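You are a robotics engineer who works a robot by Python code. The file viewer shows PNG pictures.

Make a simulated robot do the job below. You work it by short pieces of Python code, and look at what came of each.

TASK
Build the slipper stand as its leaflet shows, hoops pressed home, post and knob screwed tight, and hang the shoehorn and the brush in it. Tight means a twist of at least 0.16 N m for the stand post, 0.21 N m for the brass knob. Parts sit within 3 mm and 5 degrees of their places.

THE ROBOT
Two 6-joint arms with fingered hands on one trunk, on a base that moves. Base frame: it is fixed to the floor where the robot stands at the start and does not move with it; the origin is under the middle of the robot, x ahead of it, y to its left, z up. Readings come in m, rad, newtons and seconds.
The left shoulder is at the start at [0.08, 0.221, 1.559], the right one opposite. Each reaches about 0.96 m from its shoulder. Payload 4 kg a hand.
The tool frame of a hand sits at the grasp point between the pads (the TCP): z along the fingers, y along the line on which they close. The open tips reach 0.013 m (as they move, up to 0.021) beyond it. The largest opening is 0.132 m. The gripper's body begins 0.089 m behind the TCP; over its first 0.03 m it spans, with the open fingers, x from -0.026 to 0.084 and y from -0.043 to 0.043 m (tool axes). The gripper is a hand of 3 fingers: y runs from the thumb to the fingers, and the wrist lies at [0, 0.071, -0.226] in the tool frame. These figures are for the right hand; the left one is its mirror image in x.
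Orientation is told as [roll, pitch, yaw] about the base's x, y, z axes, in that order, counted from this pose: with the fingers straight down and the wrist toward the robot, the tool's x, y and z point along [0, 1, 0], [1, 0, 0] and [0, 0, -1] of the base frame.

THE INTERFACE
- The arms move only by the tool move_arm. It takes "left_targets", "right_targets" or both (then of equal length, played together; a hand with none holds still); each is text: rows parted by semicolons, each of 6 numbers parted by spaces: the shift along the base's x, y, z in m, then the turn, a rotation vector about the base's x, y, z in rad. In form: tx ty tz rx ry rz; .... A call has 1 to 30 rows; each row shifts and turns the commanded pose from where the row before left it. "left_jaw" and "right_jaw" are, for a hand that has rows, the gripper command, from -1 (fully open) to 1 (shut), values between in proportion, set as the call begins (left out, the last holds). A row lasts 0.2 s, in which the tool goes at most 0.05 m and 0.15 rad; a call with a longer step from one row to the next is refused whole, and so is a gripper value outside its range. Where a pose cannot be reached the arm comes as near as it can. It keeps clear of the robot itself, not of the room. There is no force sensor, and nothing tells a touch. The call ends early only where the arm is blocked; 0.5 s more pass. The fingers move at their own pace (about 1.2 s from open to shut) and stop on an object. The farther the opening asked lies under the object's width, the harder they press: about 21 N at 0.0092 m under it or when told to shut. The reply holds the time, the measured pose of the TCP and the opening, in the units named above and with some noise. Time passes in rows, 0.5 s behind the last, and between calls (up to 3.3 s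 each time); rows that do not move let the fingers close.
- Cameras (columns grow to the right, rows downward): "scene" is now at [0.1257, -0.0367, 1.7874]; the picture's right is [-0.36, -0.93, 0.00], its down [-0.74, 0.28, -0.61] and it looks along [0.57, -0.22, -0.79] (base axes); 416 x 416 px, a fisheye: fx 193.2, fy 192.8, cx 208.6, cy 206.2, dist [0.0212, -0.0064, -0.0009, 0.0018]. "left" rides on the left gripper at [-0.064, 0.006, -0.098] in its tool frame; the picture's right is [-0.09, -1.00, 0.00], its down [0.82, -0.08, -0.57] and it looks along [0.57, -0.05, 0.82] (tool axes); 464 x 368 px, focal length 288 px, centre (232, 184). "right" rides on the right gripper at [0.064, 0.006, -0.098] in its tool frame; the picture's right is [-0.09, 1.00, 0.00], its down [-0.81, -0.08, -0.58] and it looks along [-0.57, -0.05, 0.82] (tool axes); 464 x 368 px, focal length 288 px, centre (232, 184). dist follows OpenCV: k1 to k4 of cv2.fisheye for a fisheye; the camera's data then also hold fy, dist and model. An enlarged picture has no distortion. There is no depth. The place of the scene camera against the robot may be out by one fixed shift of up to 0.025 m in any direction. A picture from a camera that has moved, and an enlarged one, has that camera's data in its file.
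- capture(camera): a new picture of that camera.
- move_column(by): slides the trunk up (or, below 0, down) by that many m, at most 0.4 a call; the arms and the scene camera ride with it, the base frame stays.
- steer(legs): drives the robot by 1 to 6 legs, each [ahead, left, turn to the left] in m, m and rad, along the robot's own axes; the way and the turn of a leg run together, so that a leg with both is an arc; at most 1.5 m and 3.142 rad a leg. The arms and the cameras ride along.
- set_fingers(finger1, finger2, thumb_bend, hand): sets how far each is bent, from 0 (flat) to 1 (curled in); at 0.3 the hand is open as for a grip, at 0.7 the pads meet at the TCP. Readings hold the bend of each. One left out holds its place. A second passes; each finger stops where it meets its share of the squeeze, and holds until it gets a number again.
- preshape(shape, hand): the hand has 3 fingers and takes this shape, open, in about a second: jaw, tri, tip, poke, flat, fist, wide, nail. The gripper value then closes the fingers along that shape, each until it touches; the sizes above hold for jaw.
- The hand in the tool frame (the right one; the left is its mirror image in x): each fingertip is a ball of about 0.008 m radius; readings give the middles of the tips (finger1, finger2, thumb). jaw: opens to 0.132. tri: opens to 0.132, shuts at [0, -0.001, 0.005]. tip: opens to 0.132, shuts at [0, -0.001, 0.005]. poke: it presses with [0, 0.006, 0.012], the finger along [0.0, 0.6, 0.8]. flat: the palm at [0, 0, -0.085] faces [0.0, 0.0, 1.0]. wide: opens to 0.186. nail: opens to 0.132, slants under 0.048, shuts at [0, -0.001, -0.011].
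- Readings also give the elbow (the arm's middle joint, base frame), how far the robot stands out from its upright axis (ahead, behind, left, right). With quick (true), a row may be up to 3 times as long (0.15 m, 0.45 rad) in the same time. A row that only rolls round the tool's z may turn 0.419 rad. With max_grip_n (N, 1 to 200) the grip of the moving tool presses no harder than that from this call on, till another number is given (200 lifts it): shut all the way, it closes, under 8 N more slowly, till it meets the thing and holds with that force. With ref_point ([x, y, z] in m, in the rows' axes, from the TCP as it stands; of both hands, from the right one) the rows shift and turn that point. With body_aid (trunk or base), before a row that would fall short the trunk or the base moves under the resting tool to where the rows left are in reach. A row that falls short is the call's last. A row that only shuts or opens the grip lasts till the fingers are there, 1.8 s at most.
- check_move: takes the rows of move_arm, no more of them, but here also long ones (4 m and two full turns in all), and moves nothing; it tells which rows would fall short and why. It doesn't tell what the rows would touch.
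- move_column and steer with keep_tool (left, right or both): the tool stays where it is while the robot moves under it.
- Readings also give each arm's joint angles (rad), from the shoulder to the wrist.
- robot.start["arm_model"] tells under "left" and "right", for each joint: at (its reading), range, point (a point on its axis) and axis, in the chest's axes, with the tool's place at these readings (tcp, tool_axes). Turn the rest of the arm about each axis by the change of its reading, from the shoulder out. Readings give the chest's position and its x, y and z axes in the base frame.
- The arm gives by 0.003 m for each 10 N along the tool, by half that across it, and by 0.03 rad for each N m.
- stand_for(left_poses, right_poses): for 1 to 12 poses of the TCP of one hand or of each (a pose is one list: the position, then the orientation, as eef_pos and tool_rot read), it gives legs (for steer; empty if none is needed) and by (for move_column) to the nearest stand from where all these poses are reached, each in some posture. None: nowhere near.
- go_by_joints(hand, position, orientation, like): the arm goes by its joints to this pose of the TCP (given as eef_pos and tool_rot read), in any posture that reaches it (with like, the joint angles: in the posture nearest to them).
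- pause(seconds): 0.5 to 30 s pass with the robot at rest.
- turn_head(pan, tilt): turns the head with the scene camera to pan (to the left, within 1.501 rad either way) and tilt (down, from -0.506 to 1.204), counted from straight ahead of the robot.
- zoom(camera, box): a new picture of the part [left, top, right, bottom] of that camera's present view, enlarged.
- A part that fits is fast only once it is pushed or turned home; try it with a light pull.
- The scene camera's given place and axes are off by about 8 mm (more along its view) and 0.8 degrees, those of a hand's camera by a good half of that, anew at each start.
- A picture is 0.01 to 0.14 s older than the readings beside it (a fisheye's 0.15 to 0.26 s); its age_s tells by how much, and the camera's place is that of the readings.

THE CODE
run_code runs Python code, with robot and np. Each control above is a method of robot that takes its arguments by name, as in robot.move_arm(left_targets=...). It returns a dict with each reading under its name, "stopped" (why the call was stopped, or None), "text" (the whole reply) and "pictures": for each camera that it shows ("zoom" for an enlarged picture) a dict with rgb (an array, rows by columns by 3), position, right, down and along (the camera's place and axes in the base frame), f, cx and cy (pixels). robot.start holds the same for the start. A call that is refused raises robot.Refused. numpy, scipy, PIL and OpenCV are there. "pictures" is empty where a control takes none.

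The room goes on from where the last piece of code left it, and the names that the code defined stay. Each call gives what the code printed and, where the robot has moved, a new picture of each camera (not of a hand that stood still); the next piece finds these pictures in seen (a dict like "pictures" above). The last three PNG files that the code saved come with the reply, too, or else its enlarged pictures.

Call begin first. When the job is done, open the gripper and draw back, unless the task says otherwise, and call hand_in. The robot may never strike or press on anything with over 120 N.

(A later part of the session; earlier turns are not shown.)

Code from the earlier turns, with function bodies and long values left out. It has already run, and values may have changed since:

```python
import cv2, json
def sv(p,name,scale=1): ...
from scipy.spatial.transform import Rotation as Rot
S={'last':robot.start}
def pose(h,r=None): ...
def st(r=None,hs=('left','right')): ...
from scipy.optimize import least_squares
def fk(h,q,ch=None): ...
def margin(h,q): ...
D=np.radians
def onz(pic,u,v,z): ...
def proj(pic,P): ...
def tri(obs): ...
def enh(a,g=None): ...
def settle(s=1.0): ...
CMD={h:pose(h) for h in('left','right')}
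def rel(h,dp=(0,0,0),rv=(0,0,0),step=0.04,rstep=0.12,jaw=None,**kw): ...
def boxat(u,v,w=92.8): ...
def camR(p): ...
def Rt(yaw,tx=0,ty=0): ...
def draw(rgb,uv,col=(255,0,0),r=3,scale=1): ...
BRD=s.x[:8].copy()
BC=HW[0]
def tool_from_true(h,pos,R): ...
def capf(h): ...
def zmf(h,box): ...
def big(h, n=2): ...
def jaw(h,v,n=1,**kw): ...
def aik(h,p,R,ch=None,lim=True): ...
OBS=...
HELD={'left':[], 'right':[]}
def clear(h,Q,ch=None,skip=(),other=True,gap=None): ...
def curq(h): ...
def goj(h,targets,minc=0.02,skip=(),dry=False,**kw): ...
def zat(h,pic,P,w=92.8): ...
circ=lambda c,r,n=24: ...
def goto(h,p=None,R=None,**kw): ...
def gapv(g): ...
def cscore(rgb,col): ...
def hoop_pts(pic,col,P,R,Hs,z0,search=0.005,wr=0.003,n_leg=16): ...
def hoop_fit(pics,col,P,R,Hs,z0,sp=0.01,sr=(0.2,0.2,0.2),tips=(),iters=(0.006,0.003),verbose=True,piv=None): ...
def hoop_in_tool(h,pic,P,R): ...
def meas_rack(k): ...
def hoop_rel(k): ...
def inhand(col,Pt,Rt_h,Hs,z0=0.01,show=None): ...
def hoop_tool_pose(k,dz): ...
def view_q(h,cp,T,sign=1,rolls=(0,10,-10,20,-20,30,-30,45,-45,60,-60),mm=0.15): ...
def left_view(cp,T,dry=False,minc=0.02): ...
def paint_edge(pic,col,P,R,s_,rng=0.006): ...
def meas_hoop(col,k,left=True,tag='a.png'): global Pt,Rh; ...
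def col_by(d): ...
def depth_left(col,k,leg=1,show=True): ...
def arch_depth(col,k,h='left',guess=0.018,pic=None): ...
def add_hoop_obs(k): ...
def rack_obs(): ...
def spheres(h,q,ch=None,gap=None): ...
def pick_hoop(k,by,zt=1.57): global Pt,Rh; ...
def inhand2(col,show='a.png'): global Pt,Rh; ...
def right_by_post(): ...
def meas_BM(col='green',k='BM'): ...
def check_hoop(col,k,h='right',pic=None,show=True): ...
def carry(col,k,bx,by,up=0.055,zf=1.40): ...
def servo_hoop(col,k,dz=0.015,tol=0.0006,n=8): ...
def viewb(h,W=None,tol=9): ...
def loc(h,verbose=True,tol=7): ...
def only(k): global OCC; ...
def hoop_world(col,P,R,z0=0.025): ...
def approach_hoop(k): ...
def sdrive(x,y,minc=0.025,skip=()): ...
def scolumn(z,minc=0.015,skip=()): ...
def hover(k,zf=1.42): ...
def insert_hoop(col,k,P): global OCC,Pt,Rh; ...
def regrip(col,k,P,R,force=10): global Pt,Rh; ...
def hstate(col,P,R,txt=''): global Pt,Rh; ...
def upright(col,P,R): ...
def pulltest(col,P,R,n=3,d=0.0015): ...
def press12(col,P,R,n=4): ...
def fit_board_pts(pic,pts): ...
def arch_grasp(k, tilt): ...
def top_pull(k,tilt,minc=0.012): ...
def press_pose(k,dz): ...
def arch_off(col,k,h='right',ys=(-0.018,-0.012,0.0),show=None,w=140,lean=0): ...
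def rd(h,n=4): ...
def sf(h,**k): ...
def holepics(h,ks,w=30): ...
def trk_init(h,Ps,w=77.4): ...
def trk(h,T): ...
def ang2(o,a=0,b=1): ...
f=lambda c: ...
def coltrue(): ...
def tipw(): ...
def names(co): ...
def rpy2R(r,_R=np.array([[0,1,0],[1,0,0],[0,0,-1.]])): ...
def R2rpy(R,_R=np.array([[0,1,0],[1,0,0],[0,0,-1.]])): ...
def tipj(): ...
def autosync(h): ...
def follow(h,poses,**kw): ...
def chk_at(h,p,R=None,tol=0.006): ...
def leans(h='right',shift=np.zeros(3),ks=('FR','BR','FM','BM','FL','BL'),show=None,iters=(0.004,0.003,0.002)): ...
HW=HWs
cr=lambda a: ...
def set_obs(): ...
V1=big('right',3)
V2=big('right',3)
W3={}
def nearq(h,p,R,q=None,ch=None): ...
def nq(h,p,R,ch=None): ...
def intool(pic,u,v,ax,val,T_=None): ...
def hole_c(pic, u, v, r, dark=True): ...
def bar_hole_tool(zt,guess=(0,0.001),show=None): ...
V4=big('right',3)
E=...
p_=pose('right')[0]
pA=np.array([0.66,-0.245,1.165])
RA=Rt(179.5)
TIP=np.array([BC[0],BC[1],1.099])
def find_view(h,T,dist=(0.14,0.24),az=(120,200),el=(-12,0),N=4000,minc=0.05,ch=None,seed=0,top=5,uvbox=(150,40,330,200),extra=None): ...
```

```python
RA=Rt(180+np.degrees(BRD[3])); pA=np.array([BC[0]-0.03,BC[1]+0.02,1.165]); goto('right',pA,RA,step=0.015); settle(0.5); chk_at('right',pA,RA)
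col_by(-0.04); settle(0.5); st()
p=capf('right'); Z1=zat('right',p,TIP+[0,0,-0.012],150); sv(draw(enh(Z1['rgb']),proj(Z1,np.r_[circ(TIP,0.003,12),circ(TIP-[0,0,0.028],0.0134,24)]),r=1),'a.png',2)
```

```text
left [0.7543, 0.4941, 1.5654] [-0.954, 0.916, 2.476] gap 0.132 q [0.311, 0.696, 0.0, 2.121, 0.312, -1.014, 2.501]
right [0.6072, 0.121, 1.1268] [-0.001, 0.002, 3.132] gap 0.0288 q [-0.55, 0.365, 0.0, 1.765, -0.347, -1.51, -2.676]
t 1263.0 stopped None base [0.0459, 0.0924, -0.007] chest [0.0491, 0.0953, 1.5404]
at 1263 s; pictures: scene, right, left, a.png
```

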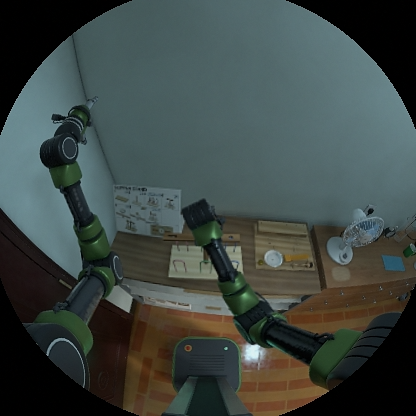

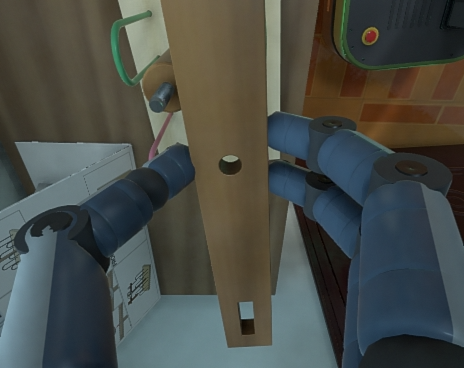

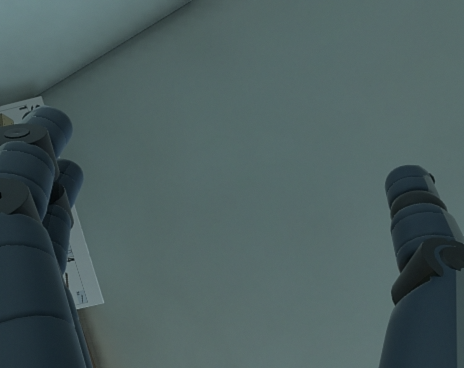

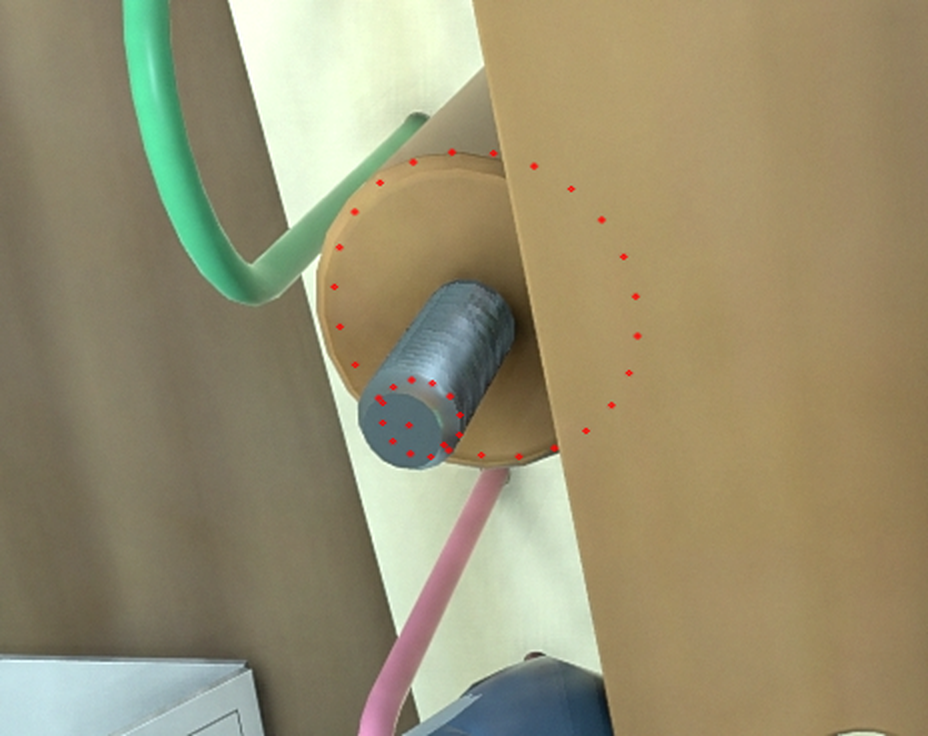

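```python
obs=[(Z1,201,215.5)]; ZS=[Z1]; zc=pose('right')[0][2]
for off in ([-0.03,-0.05],[0.034,0.035]):
    pA=np.array([BC[0]+off[0],BC[1]+off[1],zc]); goto('right',pA,RA,step=0.012); settle(0.8); chk_at('right',pA,RA)
    p=capf('right'); z=zat('right',p,TIP,78); ZS.append(z)
sv(np.hstack([draw(enh(z['rgb']),proj(z,circ(TIP+[0.0015,0.0005,0],0.003,12)),r=1) for z in ZS[1:]]),'a.png',1.5)
```

```text
at 1269 s; pictures: scene, right, a.png
```

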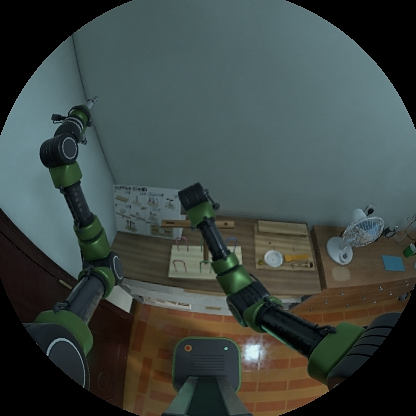

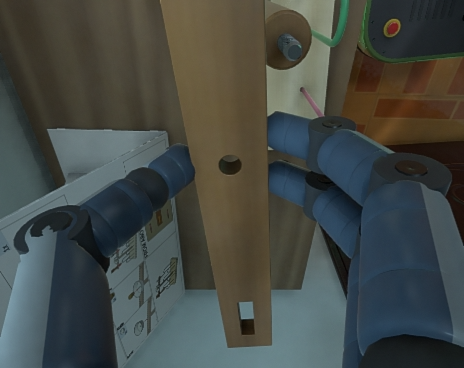

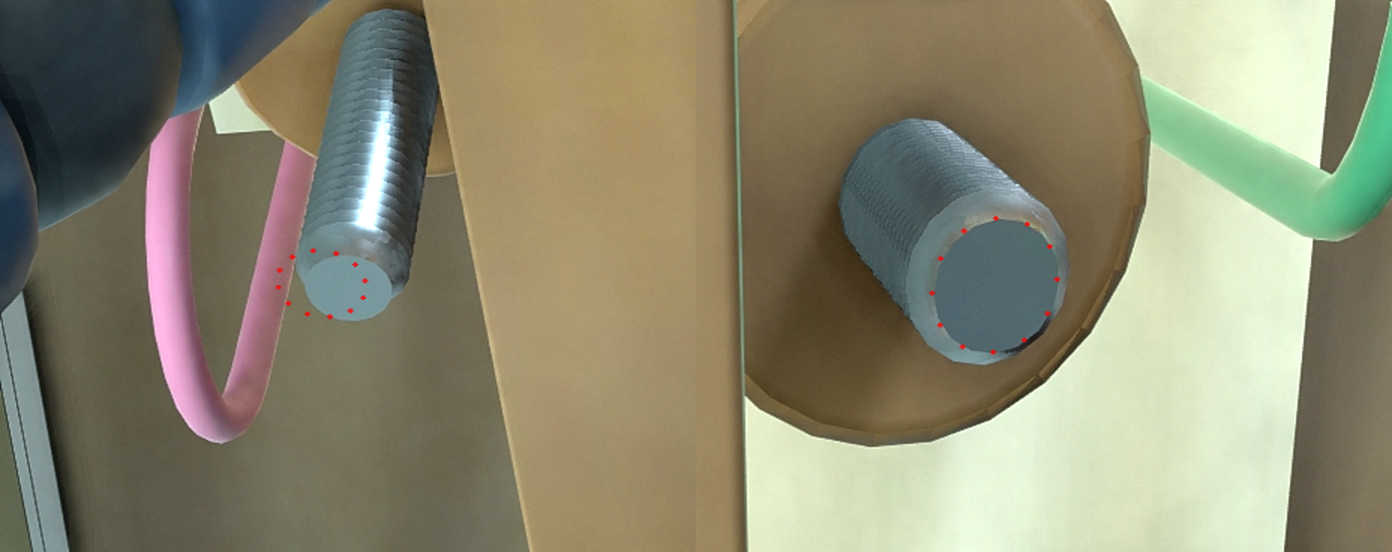

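```python
obs=[(Z1,201,215.5),(ZS[1],349/1.5,287/1.5),(ZS[2],301/1.5,286/1.5)]
print(tri(obs)); print([np.round(onz(*o,1.099),4) for o in obs])
for o in obs: print(np.round(tool_from_true('right',o[0]['position'],camR(o[0]))[0],4))
for i in range(3):
    p=capf('right'); r=settle(0.5); print(np.round(tool_from_true('right',p['position'],camR(p))[0],4),r['right_eef_pos'],np.round(fk('right',curq('right'))[0],4),np.round(CMD['right'][0],4))
print(np.round(bar_hole_tool(0.0005,(0,0.0))*1000,2))
```

```text
(array([0.6398, 0.1024, 1.0989]), [0.0008, 0.0012, 0.0005])
[array([0.6406, 0.1024, 1.099 ]), array([0.6386, 0.1026, 1.099 ]), array([0.6402, 0.1021, 1.099 ])]
[0.6084 0.1214 1.1266]
[0.6087 0.0513 1.1256]
[0.6731 0.1383 1.1281]
[0.6738 0.1381 1.1283] [0.6723, 0.138, 1.1271] [0.6702 0.1386 1.1298] [0.6729 0.1366 1.1268]
[0.6738 0.138  1.1282] [0.6723, 0.138, 1.1272] [0.6702 0.1386 1.1298] [0.6729 0.1366 1.1268]
[0.6738 0.138  1.1283] [0.6723, 0.138, 1.1272] [0.6702 0.1386 1.1298] [0.6729 0.1366 1.1268]
[-0.21  1.12  4.97]
at 1270 s; pictures: scene, 2662_zoom.png
```

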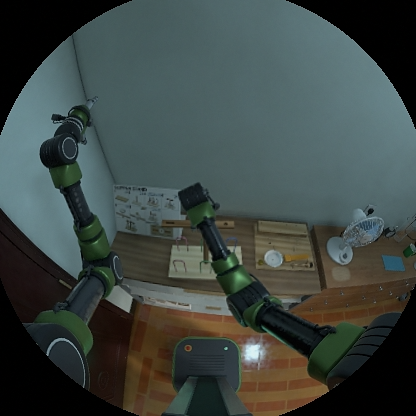

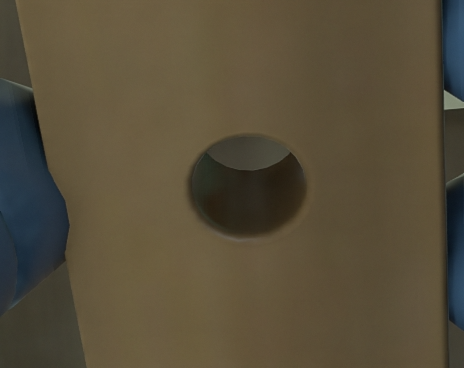

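```python
TIP=np.array([0.6398,0.1024,1.099]); pA=np.array([0.6409,0.1022-0.016,zc]); goto('right',pA,RA,step=0.01); settle(0.8); chk_at('right',pA,RA); st()
p=capf('right'); z=zat('right',p,TIP,78); sv(draw(enh(z['rgb']),proj(z,np.r_[circ(TIP,0.0029,16),circ(TIP-[0,0,0.0012],0.004,24)]),r=1),'a.png',2)
print(np.round(tool_from_true('right',z['position'],camR(z))[0],4))
```

```text
left [0.7539, 0.4936, 1.5644] [-0.955, 0.916, 2.473] gap 0.132 q [0.312, 0.695, 0.0, 2.122, 0.312, -1.014, 2.501]
right [0.64, 0.087, 1.1279] [0.003, -0.002, 3.13] gap 0.029 q [-0.459, 0.396, 0.0, 1.719, -0.295, -1.477, -2.747]
t 1272.6 stopped None base [0.0459, 0.0924, -0.007] chest [0.0487, 0.095, 1.5416]
[0.6387 0.087  1.1277]
at 1273 s; pictures: scene, right, a.png
```

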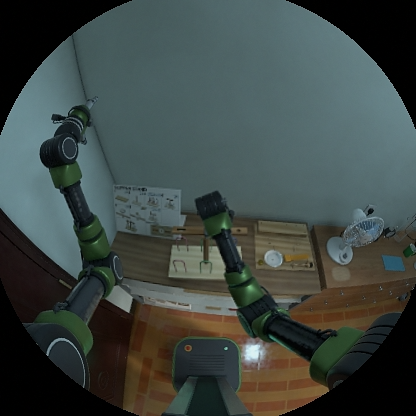

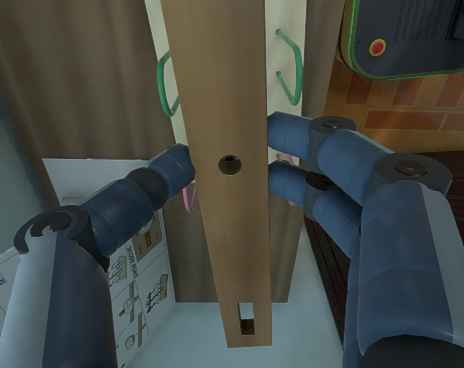

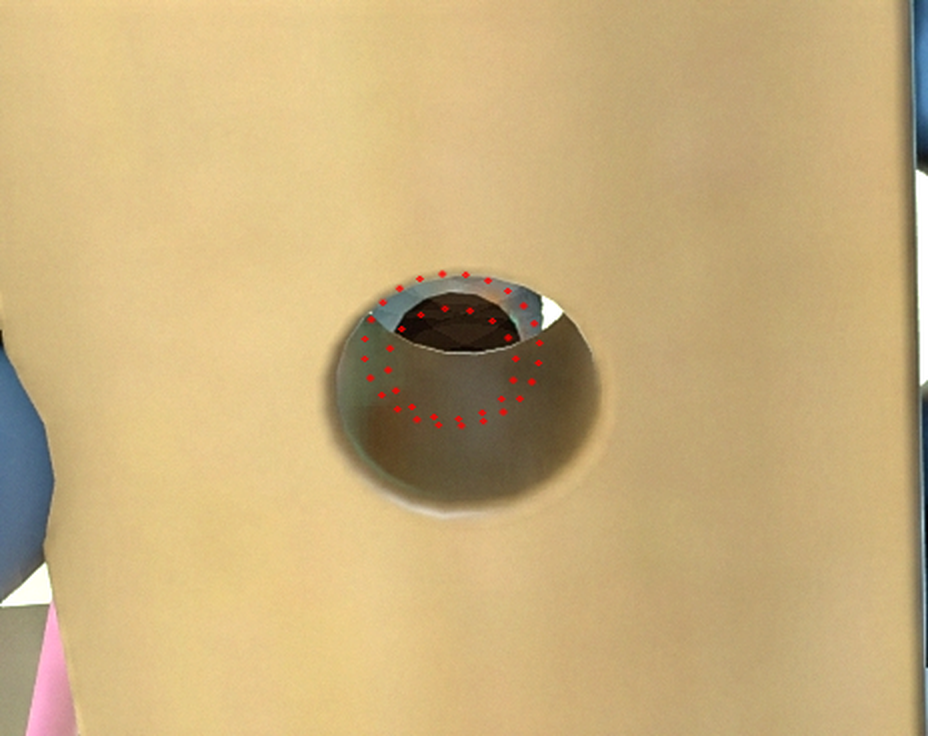

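```python
Pt_=onz(z,229,174.7,1.099); T_=tool_from_true('right',z['position'],camR(z)); hx=bar_hole_tool(0.0005,(0,0.001)); Ph=T_[0]+T_[1]@np.array([hx[0],hx[1],0.006]); d_=Pt_-Ph; print(np.round(d_*1000,2),hx)
# reference features for checking the move
TF=trk_init('right',[HW[3],HW[4]])
c_before=z['position'].copy(); p_before=pose('right')[0]
rel('right',[d_[0],d_[1],0],step=0.008); settle(0.8); print('moved',np.round((pose('right')[0]-p_before)*1000,1),np.round((capf('right')['position']-c_before)*1000,1))
p0=pose('right')[0]; tot=0; ims=[]
for d in (0.013,0.004,0.003,0.003):
    col_by(-d); tot+=d; e=pose('right')[0]-p0; print('col',round(-tot*1000,1),'tcp',np.round(e*1000,1),S['last']['right_finger_gap']); ims.append(enh(zmf('right',boxat(230,165,78))['rgb'])[84:284,112:352])
    if e[2]+tot>0.002: break
sv(np.hstack(ims),'a.png',1.5)
```

```text
[  1.81  14.32 -22.67] [-0.0003  0.001   0.0049]
moved [ 1.7 14.9  0.7] [ 4.1 14.8  1.8]
col -13.0 tcp [  0.7   0.2 -13.1] 0.029
col -17.0 tcp [  0.2  -1.  -15.5] 0.029
col -20.0 tcp [ -0.1   0.3 -20.1] 0.029
col -23.0 tcp [  0.7  -0.7 -24.2] 0.029
at 1280 s; pictures: scene, right, left, a.png
```

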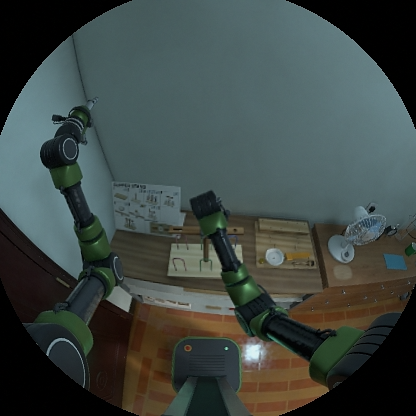

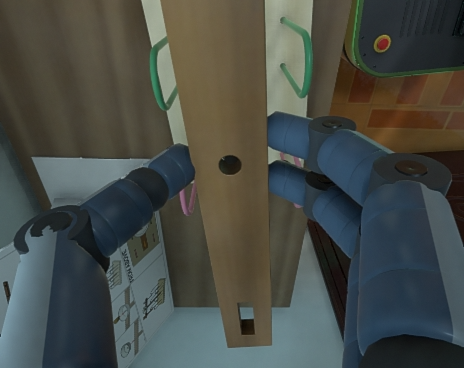

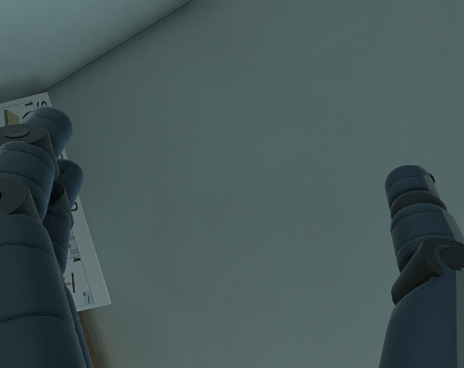

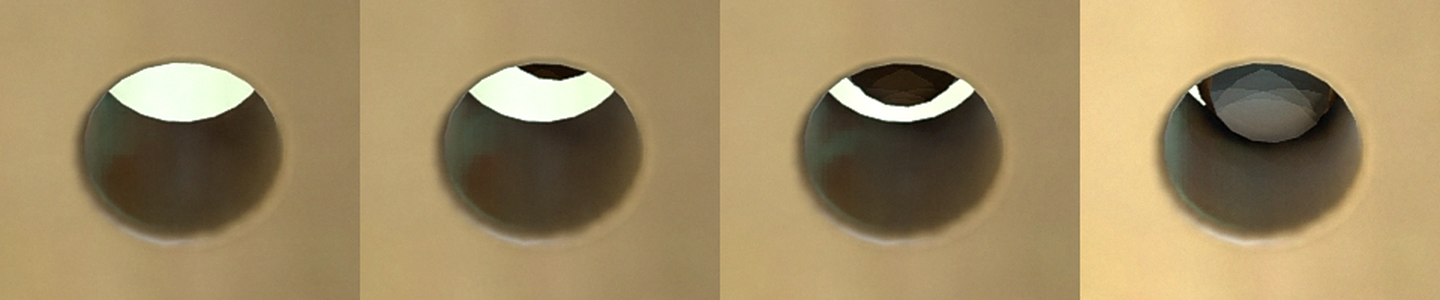

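```python
ims=[]
for d in (0.008,0.007,0.004,0.002,0.0015,0.0015):
    col_by(-d); tot+=d; e=pose('right')[0]-p0; print('col',round(-tot*1000,1),'tcp',np.round(e*1000,1),np.round(pose('right')[0][2],4),S['last']['right_finger_gap'],S['last']['right_tool_rot']); ims.append(enh(zmf('right',boxat(230,175,100))['rgb'])[44:324,132:332])
    if e[2]+tot>0.002: break
sv(np.hstack(ims),'a.png',1.2)
sv(enh(zmf('scene',[160,195,260,295])['rgb']),'b.png',2)
```

```text
col -31.0 tcp [  0.7  -0.5 -31.5] 1.0971 0.029 [0.003, -0.002, 3.13]
col -38.0 tcp [  0.   -0.8 -38. ] 1.0906 0.029 [0.003, -0.002, 3.13]
col -42.0 tcp [  0.1  -0.8 -41.9] 1.0867 0.0284 [0.003, -0.002, 3.13]
col -44.0 tcp [  0.4   1.5 -43.9] 1.0847 0.0284 [0.003, -0.002, 3.13]
col -45.5 tcp [  0.4  -0.7 -46. ] 1.0826 0.0283 [0.003, -0.002, 3.13]
col -47.0 tcp [ -0.1  -0.6 -47. ] 1.0816 0.0283 [0.003, -0.002, 3.13]
at 1287 s; pictures: scene, right, left, a.png, b.png
```

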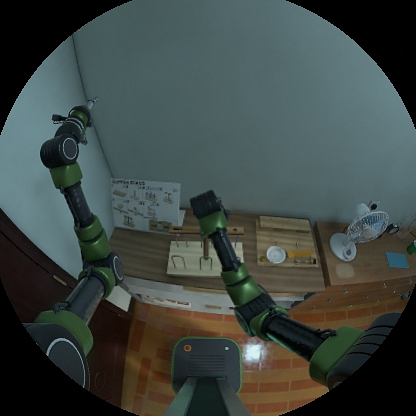

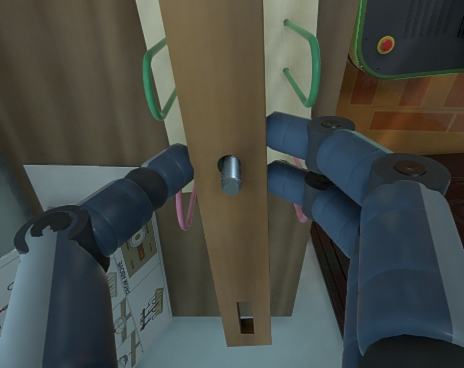

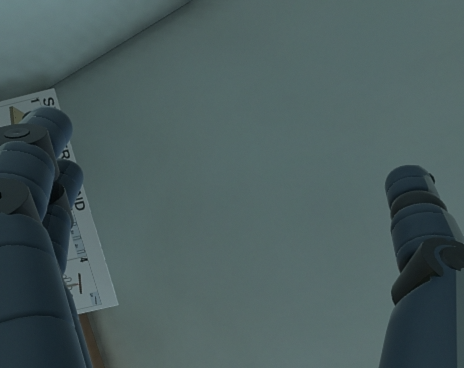

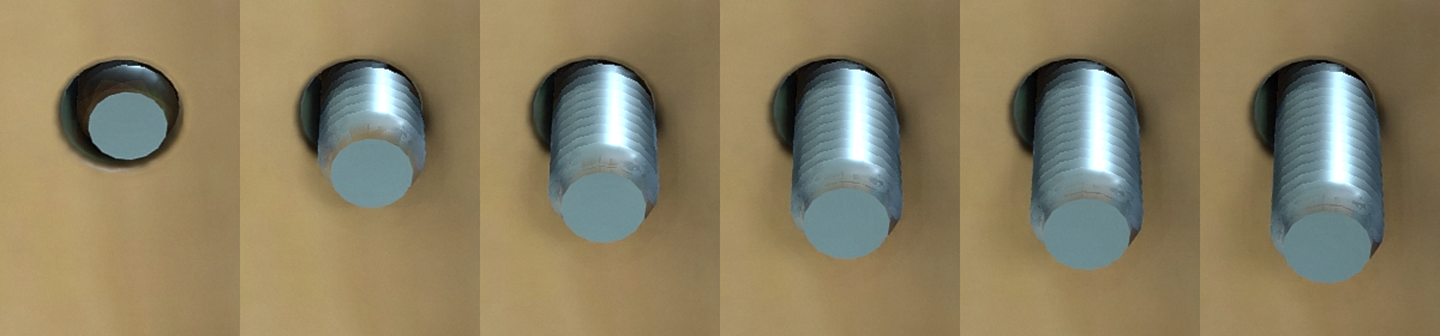

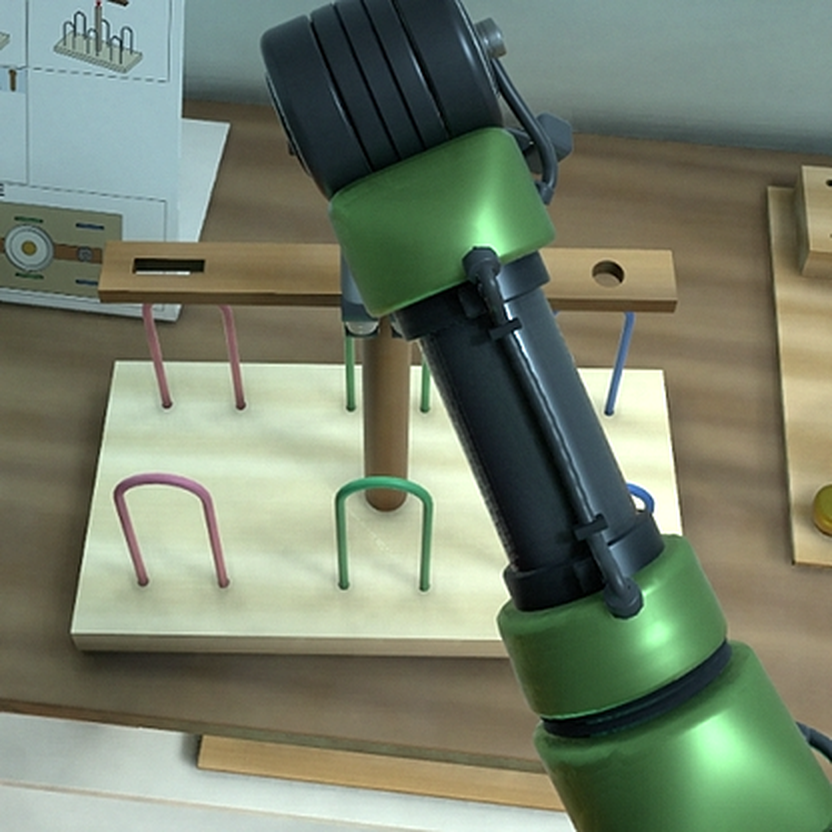

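```python
def tip_px():
    z=zmf('right',boxat(230,180,100)); g=z['rgb'].astype(np.float32)
    m=cv2.matchTemplate(g,TPL,cv2.TM_SQDIFF); j,i=np.unravel_index(m.argmin(),m.shape); m2=cv2.matchTemplate(g,TPH,cv2.TM_SQDIFF); j2,i2=np.unravel_index(m2.argmin(),m2.shape); return (i,j),(i2,j2)
z=zmf('right',boxat(230,180,100)); TPL=z['rgb'][190:275,195:282].astype(np.float32); TPH=z['rgb'][62:125,168:205].astype(np.float32); print(tip_px())
for i in range(3):
    col_by(-0.001); tot+=0.001; e=pose('right')[0]-p0; print('col',round(-tot*1000,1),'tcp',np.round(e*1000,1),S['last']['right_finger_gap'],tip_px())
    if e[2]+tot>0.0017: break
sv(enh(zmf('right',boxat(230,180,100))['rgb']),'a.png',1.5)
```

```text
((np.int64(195), np.int64(190)), (np.int64(168), np.int64(62)))
col -48.0 tcp [ -0.1  -0.5 -47.2] 0.0284 ((np.int64(195), np.int64(191)), (np.int64(168), np.int64(63)))
col -49.0 tcp [ -0.2  -0.6 -47.5] 0.0284 ((np.int64(195), np.int64(193)), (np.int64(168), np.int64(64)))
col -50.0 tcp [ -0.3  -0.5 -47.7] 0.0284 ((np.int64(195), np.int64(194)), (np.int64(167), np.int64(66)))
at 1291 s; pictures: scene, left, a.png
```

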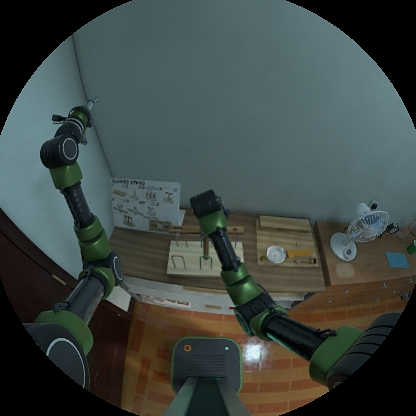

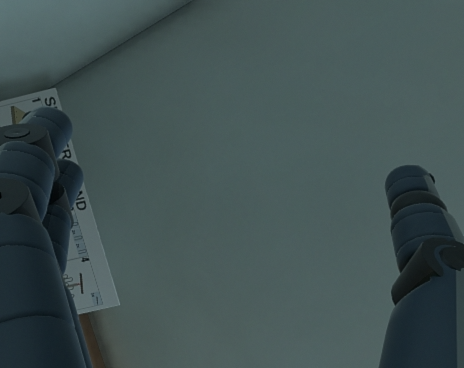

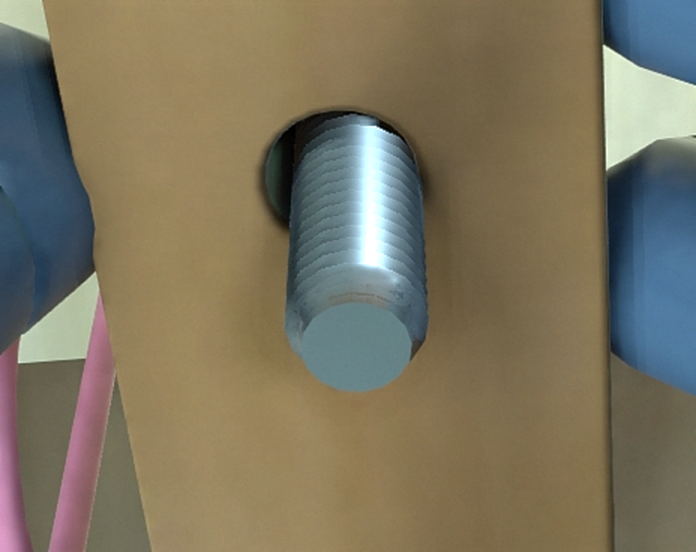

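```python
col_by(0.002); jaw('right',gapv(0.045)); settle(0.5); jaw('right',gapv(0.08)); HELD['right']=[]
print(scolumn(1.582,skip=('post',))); rel('right',[0,-0.08,0.05],step=0.02); settle(0.7); st()
V5=big('right',3); sv(enh(V5['rgb']),'a.png',1)
```

```text
sim {'r:hoopFM': 0.114, 'r:hoopBM': 0.114, 'r:hoopFL': 0.138, 'l:lwall': 0.139}
True
left [0.7553, 0.4927, 1.6069] [-0.957, 0.916, 2.472] gap 0.132 q [0.311, 0.695, 0.0, 2.121, 0.312, -1.012, 2.501]
right [0.6433, 0.0192, 1.2212] [0.001, -0.003, 3.13] gap 0.0805 q [-0.328, 0.412, 0.0, 1.868, -0.213, -1.607, -2.89]
t 1299.2 stopped None base [0.0459, 0.0924, -0.007] chest [0.0494, 0.0944, 1.5815]
at 1299 s; pictures: scene, right, left, a.png
```

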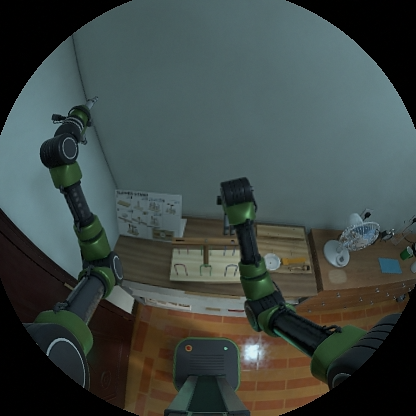

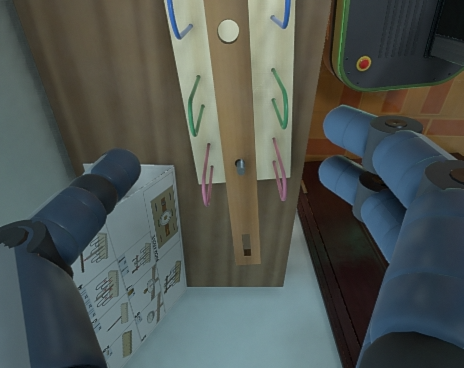

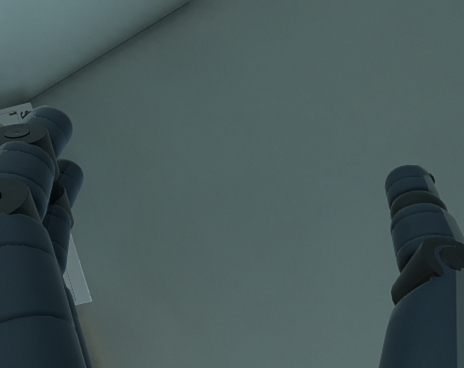

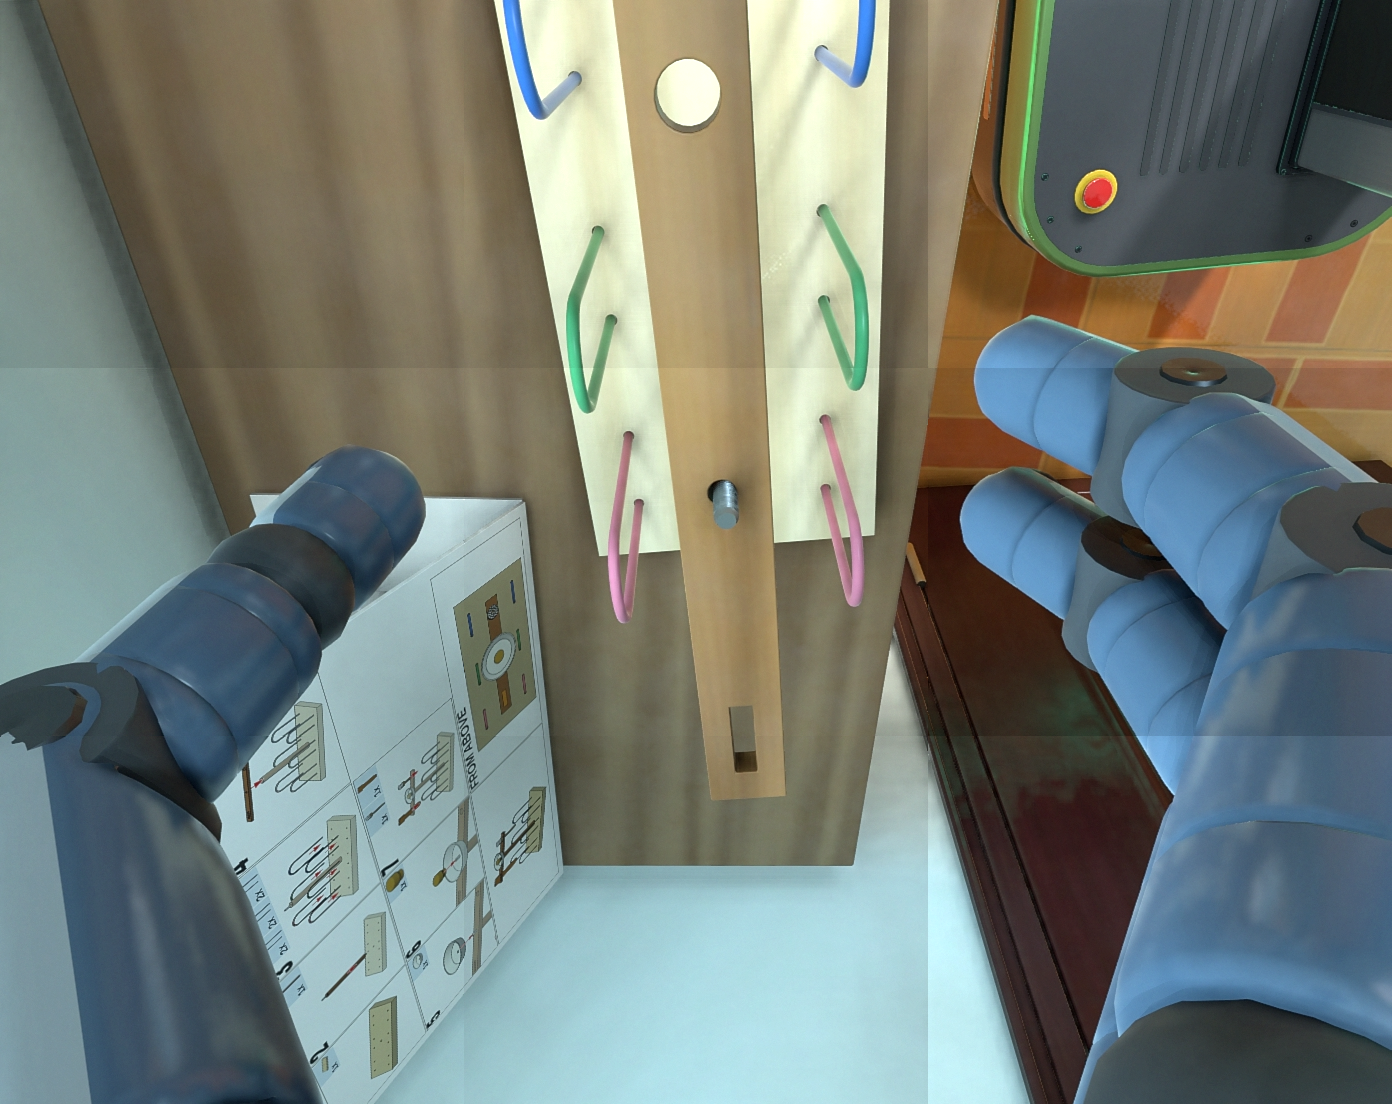

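```python
ZBAR=1.0815
for k,uv in {'bh':(687,95),'e1':(711,800),'e2':(786,796),'l':(613,5),'r':(747,5),'c':(722,492),'s1':(729,707),'s4':(757,770)}.items(): W3[k]=onz(V5,*uv,ZBAR); print(k,np.round(W3[k],4))
a_=(W3['e1']+W3['e2'])/2-(W3['l']+W3['r'])/2; print('bar yaw',np.degrees(np.arctan2(-a_[0],a_[1])),np.degrees(BRD[3]))
OBS['bar']=([BC[0]-0.02,BC[1]-0.155,1.069],[BC[0]+0.02,BC[1]+0.155,1.083],False)
z=zmf('right',[105,230,195,335]); sv(np.rot90(enh(z['rgb']),-1).copy(),'a.png',2.2)
sv(enh(zmf('scene',[115,190,190,265])['rgb']),'b.png',2.5)
```

```text
bh [ 0.6397 -0.0147  1.0815]
e1 [0.6574 0.2557 1.0815]
e2 [0.6251 0.2563 1.0815]
l [ 0.6555 -0.0356  1.0815]
r [ 0.6233 -0.0324  1.0815]
c [0.6403 0.1026 1.0815]
s1 [0.6455 0.201  1.0815]
s4 [0.6366 0.2387 1.0815]
bar yaw -0.3709760981604129 -0.5156412402240012
at 1299 s; pictures: a.png, b.png
```

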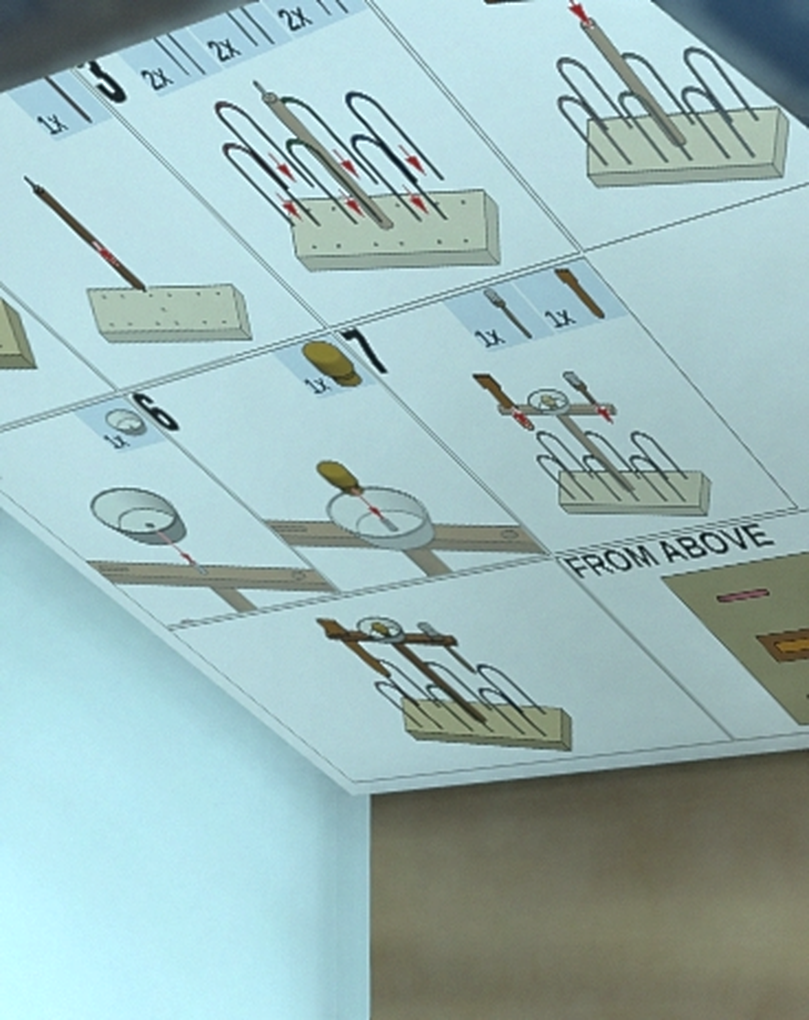

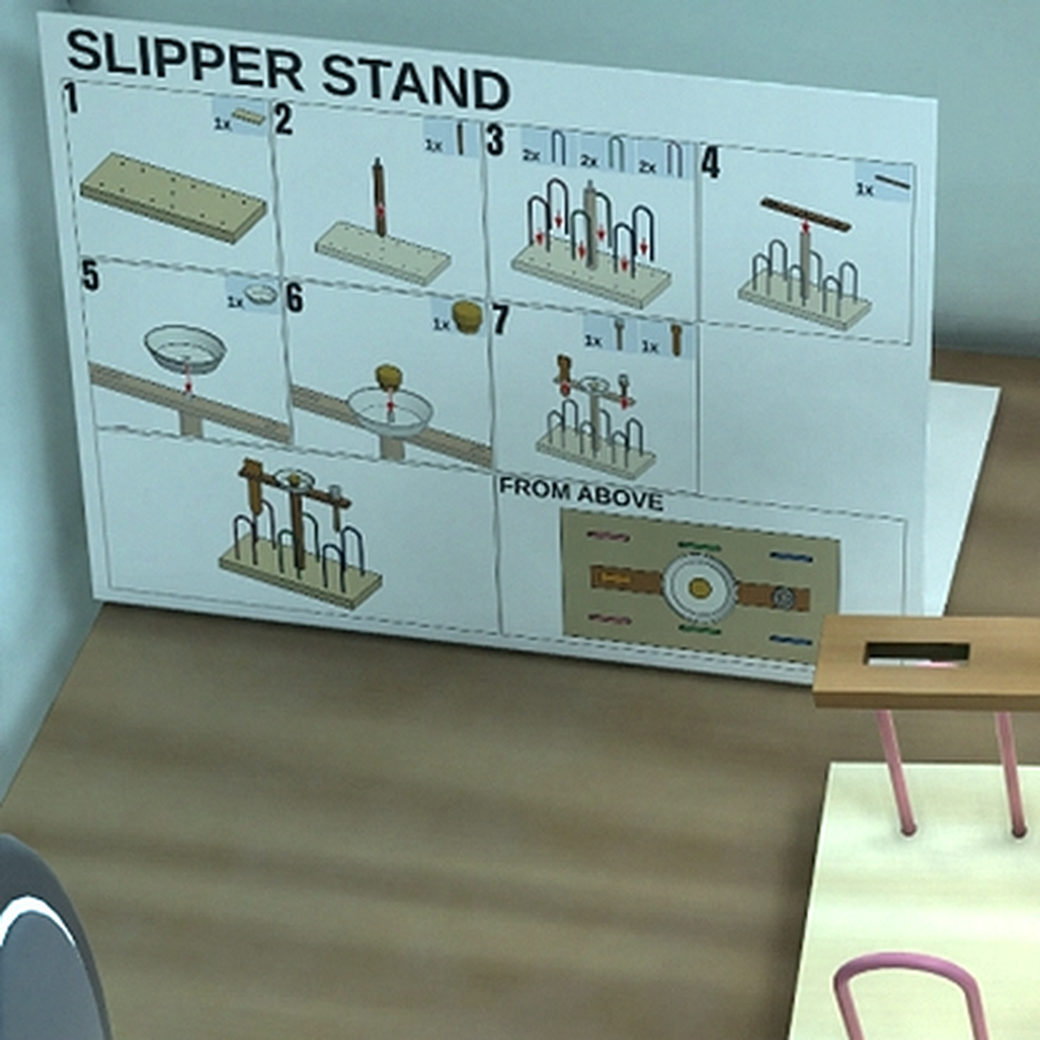

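```python
def fit_circle(obs,x0):
    def res(x):
        out=[]
        for pic,pts in obs:
            for u,v in pts:
                P=onz(pic,u,v,x[2]); out.append((np.hypot(P[0]-x[0],P[1]-x[1])-x[3])*1000)
        return np.array(out)
    s=least_squares(res,x0); return np.round(s.x,4),np.round(s.fun,1)
print('rim',fit_circle([(V1,[(762,425),(1075,385),(945,261),(895,547),(800,330),(1040,470)]),(V2,[(658,878),(970,878),(810,748),(815,1004),(700,790),(930,960)])],[0.652,-0.267,0.833,0.052]))
print('floor',fit_circle([(V1,[(797,400),(1016,375),(920,286),(892,489)]),(V2,[(699,850),(918,845),(808,762),(810,934)])],[0.652,-0.267,0.81,0.038]))
print('knobtop',fit_circle([(V1,[(943,593),(1017,585),(980,563),(975,619)]),(V2,[(860,1058),(933,1055),(896,1031),(895,1083)])],[0.6327,-0.1918,0.8337,0.013]))
print(onz(V1,892,396,0.811)-onz(V1,918,394,0.811))
print(sdrive(0.06,-0.25)); st()
```

```text
rim (array([ 0.6519, -0.2659,  0.8274,  0.0525]), array([-0.3,  0.4,  0.3,  0.6, -0.7, -1.2, -0.1, -0. ,  0.6,  0.6,  0. , -0.1]))
floor (array([ 0.6522, -0.2685,  0.8138,  0.0379]), array([ 0.4,  0.1,  0.5,  0.4,  0.4,  0.6, -1.3, -1.1]))
knobtop (array([ 0.6325, -0.1917,  0.8338,  0.0132]), array([ 0.7,  0.8,  0.2,  0.4, -0.2, -0.3, -0.7, -0.7]))
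[ 0.0091 -0.001   0.    ]
sim {'r:bar': 0.128, 'r:post': 0.13, 'l:lwall': 0.153, 'l:wall': 0.182}
True
left [0.7684, 0.1563, 1.6063] [-0.954, 0.917, 2.475] gap 0.132 q [0.311, 0.695, 0.0, 2.121, 0.312, -1.012, 2.501]
right [0.6569, -0.3193, 1.2222] [0.001, -0.001, 3.133] gap 0.0805 q [-0.328, 0.414, 0.0, 1.866, -0.213, -1.607, -2.89]
t 1302.5 stopped None base [0.0607, -0.2486, -0.002] chest [0.0632, -0.2471, 1.5829]
at 1302 s; pictures: scene, right, left
```

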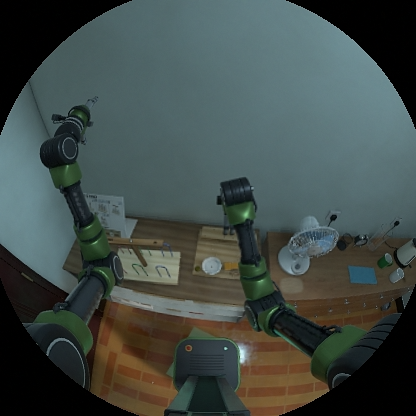

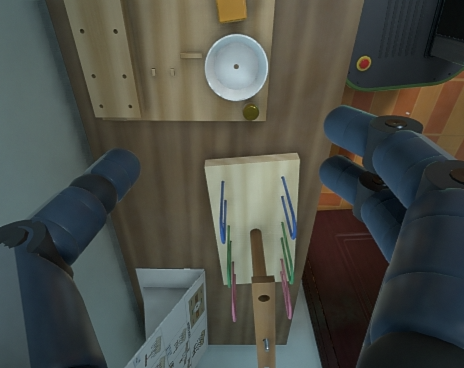

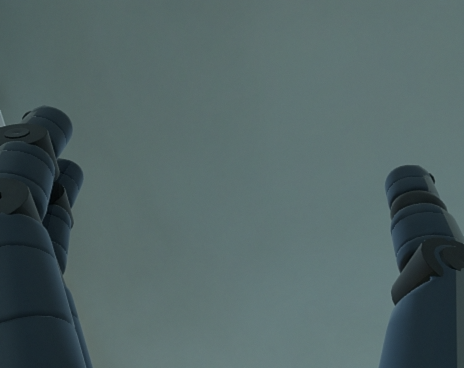

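```python
jaw('right',-1.0); print(scolumn(1.38))
DC=np.array([0.652,-0.267,0.811]); RD=Rt(174); pA=np.array([0.652,-0.267,0.875]); print(goj('right',[(pA+[0,0,0.08],RD),(pA,RD)])); settle(0.7); chk_at('right',pA,RD); st(); print(S['last']['right_fingertips'])
V6=big('right',3); sv(enh(V6['rgb']),'a.png',1)
```

```text
sim {'l:bar': 0.156, 'l:hoopFM': 0.158, 'l:post': 0.162, 'l:hoopFR': 0.163}
True
right 7 rows {'tray': 0.021, 'table': 0.058, 'rack': 0.089, 'bar': 0.15} [-0.44  0.31  1.56 -0.35 -1.27 -2.6 ]
True
left [0.7673, 0.1527, 1.4041] [-0.954, 0.917, 2.475] gap 0.132 q [0.309, 0.695, 0.0, 2.119, 0.311, -1.011, 2.501]
right [0.6519, -0.2654, 0.8737] [0.003, 0.001, 3.034] gap 0.1317 q [-0.449, 0.311, 0.0, 1.559, -0.365, -1.265, -2.59]
t 1309.8 stopped None base [0.0607, -0.2486, -0.002] chest [0.0628, -0.2472, 1.3806]
[[0.0121, 0.0742, 0.0055], [-0.0122, 0.0742, 0.0052], [-0.0006, -0.075, 0.0051]]
at 1310 s; pictures: scene, right, left, a.png
```

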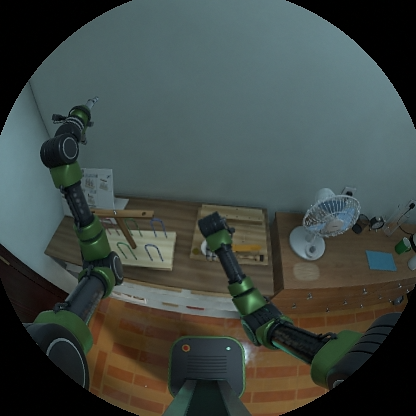

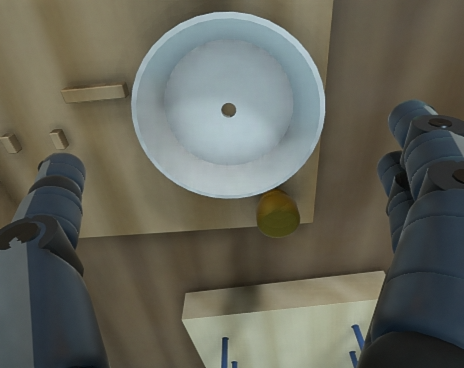

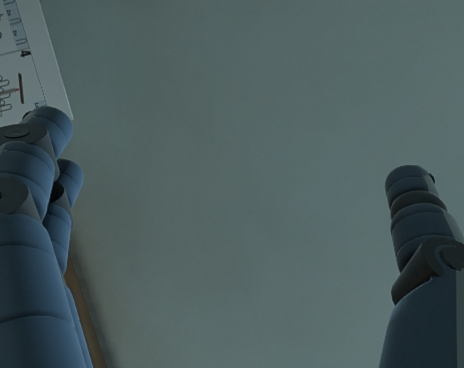

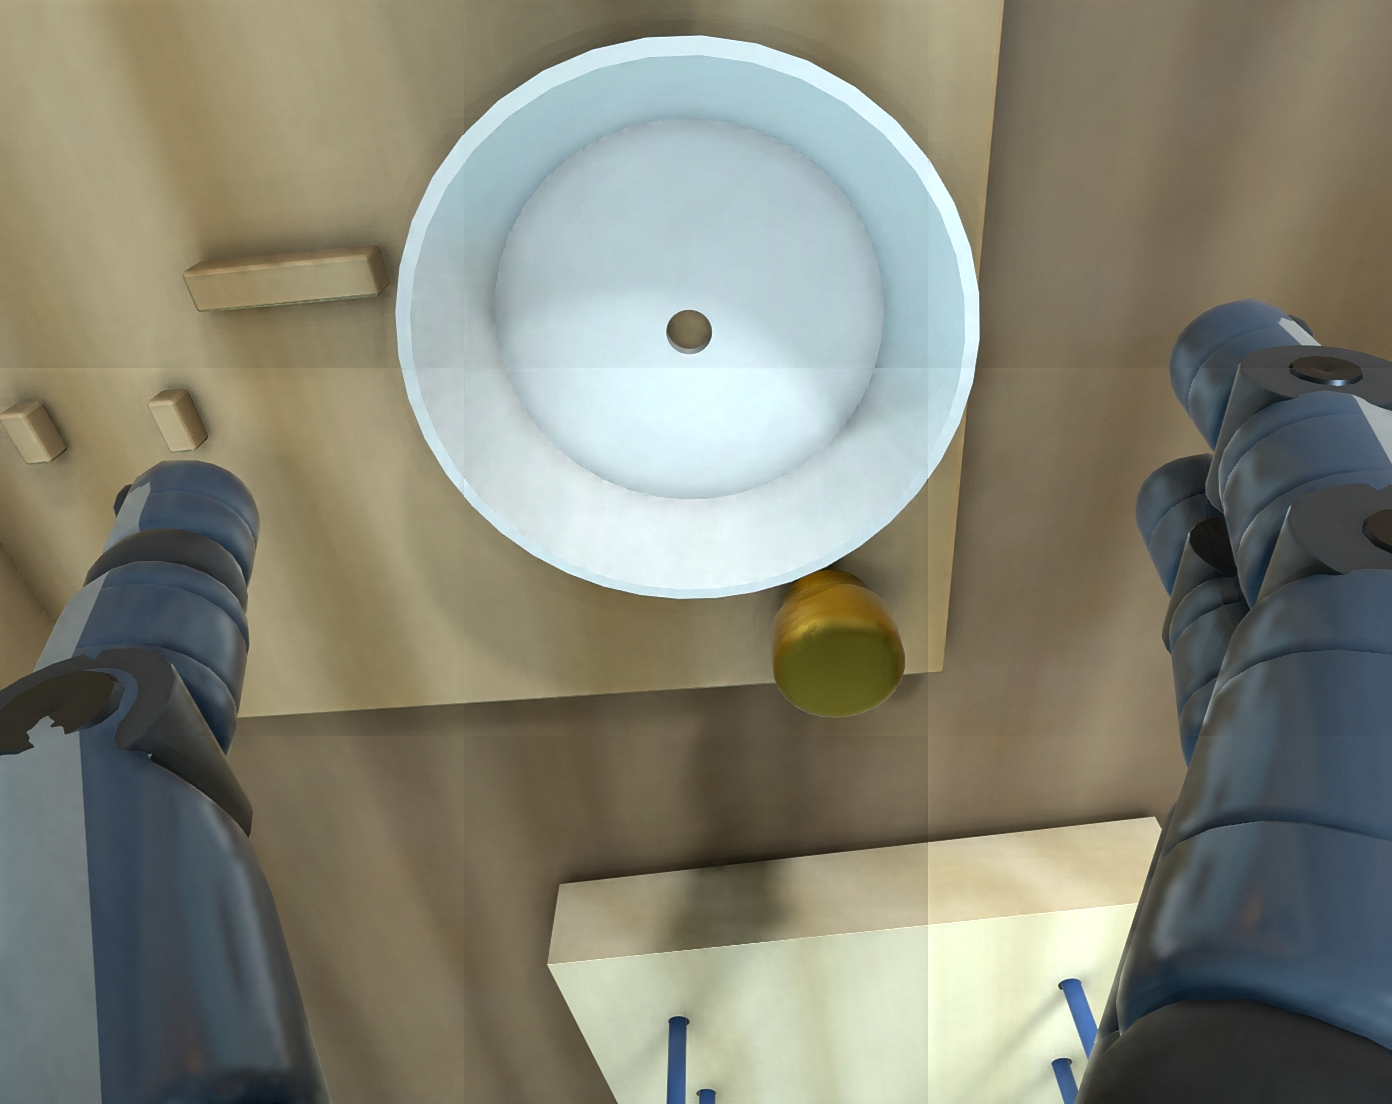

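```python
RIM=[(397,315),(979,320),(690,36),(688,599),(463,135),(927,155),(463,495),(927,480)]
Ph=onz(V6,689,331.5,0.811); print('hole',np.round(Ph,4),np.linalg.norm(onz(V6,667,331,0.811)-onz(V6,712,331,0.811)))
s=least_squares(lambda x:[(np.linalg.norm(onz(V6,u,v,x[0])[:2]-Ph[:2])-x[1])*1000 for u,v in RIM],[0.83,0.052]); print(s.x,np.round(s.fun,1))
for uv in ((184,271),(197,311),(367,254),(381,293)): P=onz(V6,*uv,0.816); print(np.round(P,4),np.round(intool(V6,*uv,2,0.8737-0.816),4))
print(tri([(V1,905,395),(V2,808,849),(V6,689,331.5)]),tri([(V1,979,591),(V2,896,1057),(V6,840,676)]))
```

```text
hole [ 0.6529 -0.2658  0.811 ] 0.009070007237992825
[0.8309 0.0524] [-0.2 -0.2  0.   0.2  0.1  0.2 -0.1 -0. ]
[ 0.7436 -0.2971  0.816 ] [ 0.0225 -0.0921  0.0577]
[ 0.7451 -0.2896  0.816 ] [ 0.0149 -0.0928  0.0577]
[ 0.7085 -0.2935  0.816 ] [ 0.0226 -0.0571  0.0577]
[ 0.7088 -0.2861  0.816 ] [ 0.0152 -0.0566  0.0577]
(array([ 0.6523, -0.2661,  0.81  ]), [0.0007, 0.0003, 0.001]) (array([ 0.6329, -0.1908,  0.834 ]), [0.001, 0.0009, 0.0018])
at 1310 s; pictures: none, as the robot has not moved
```

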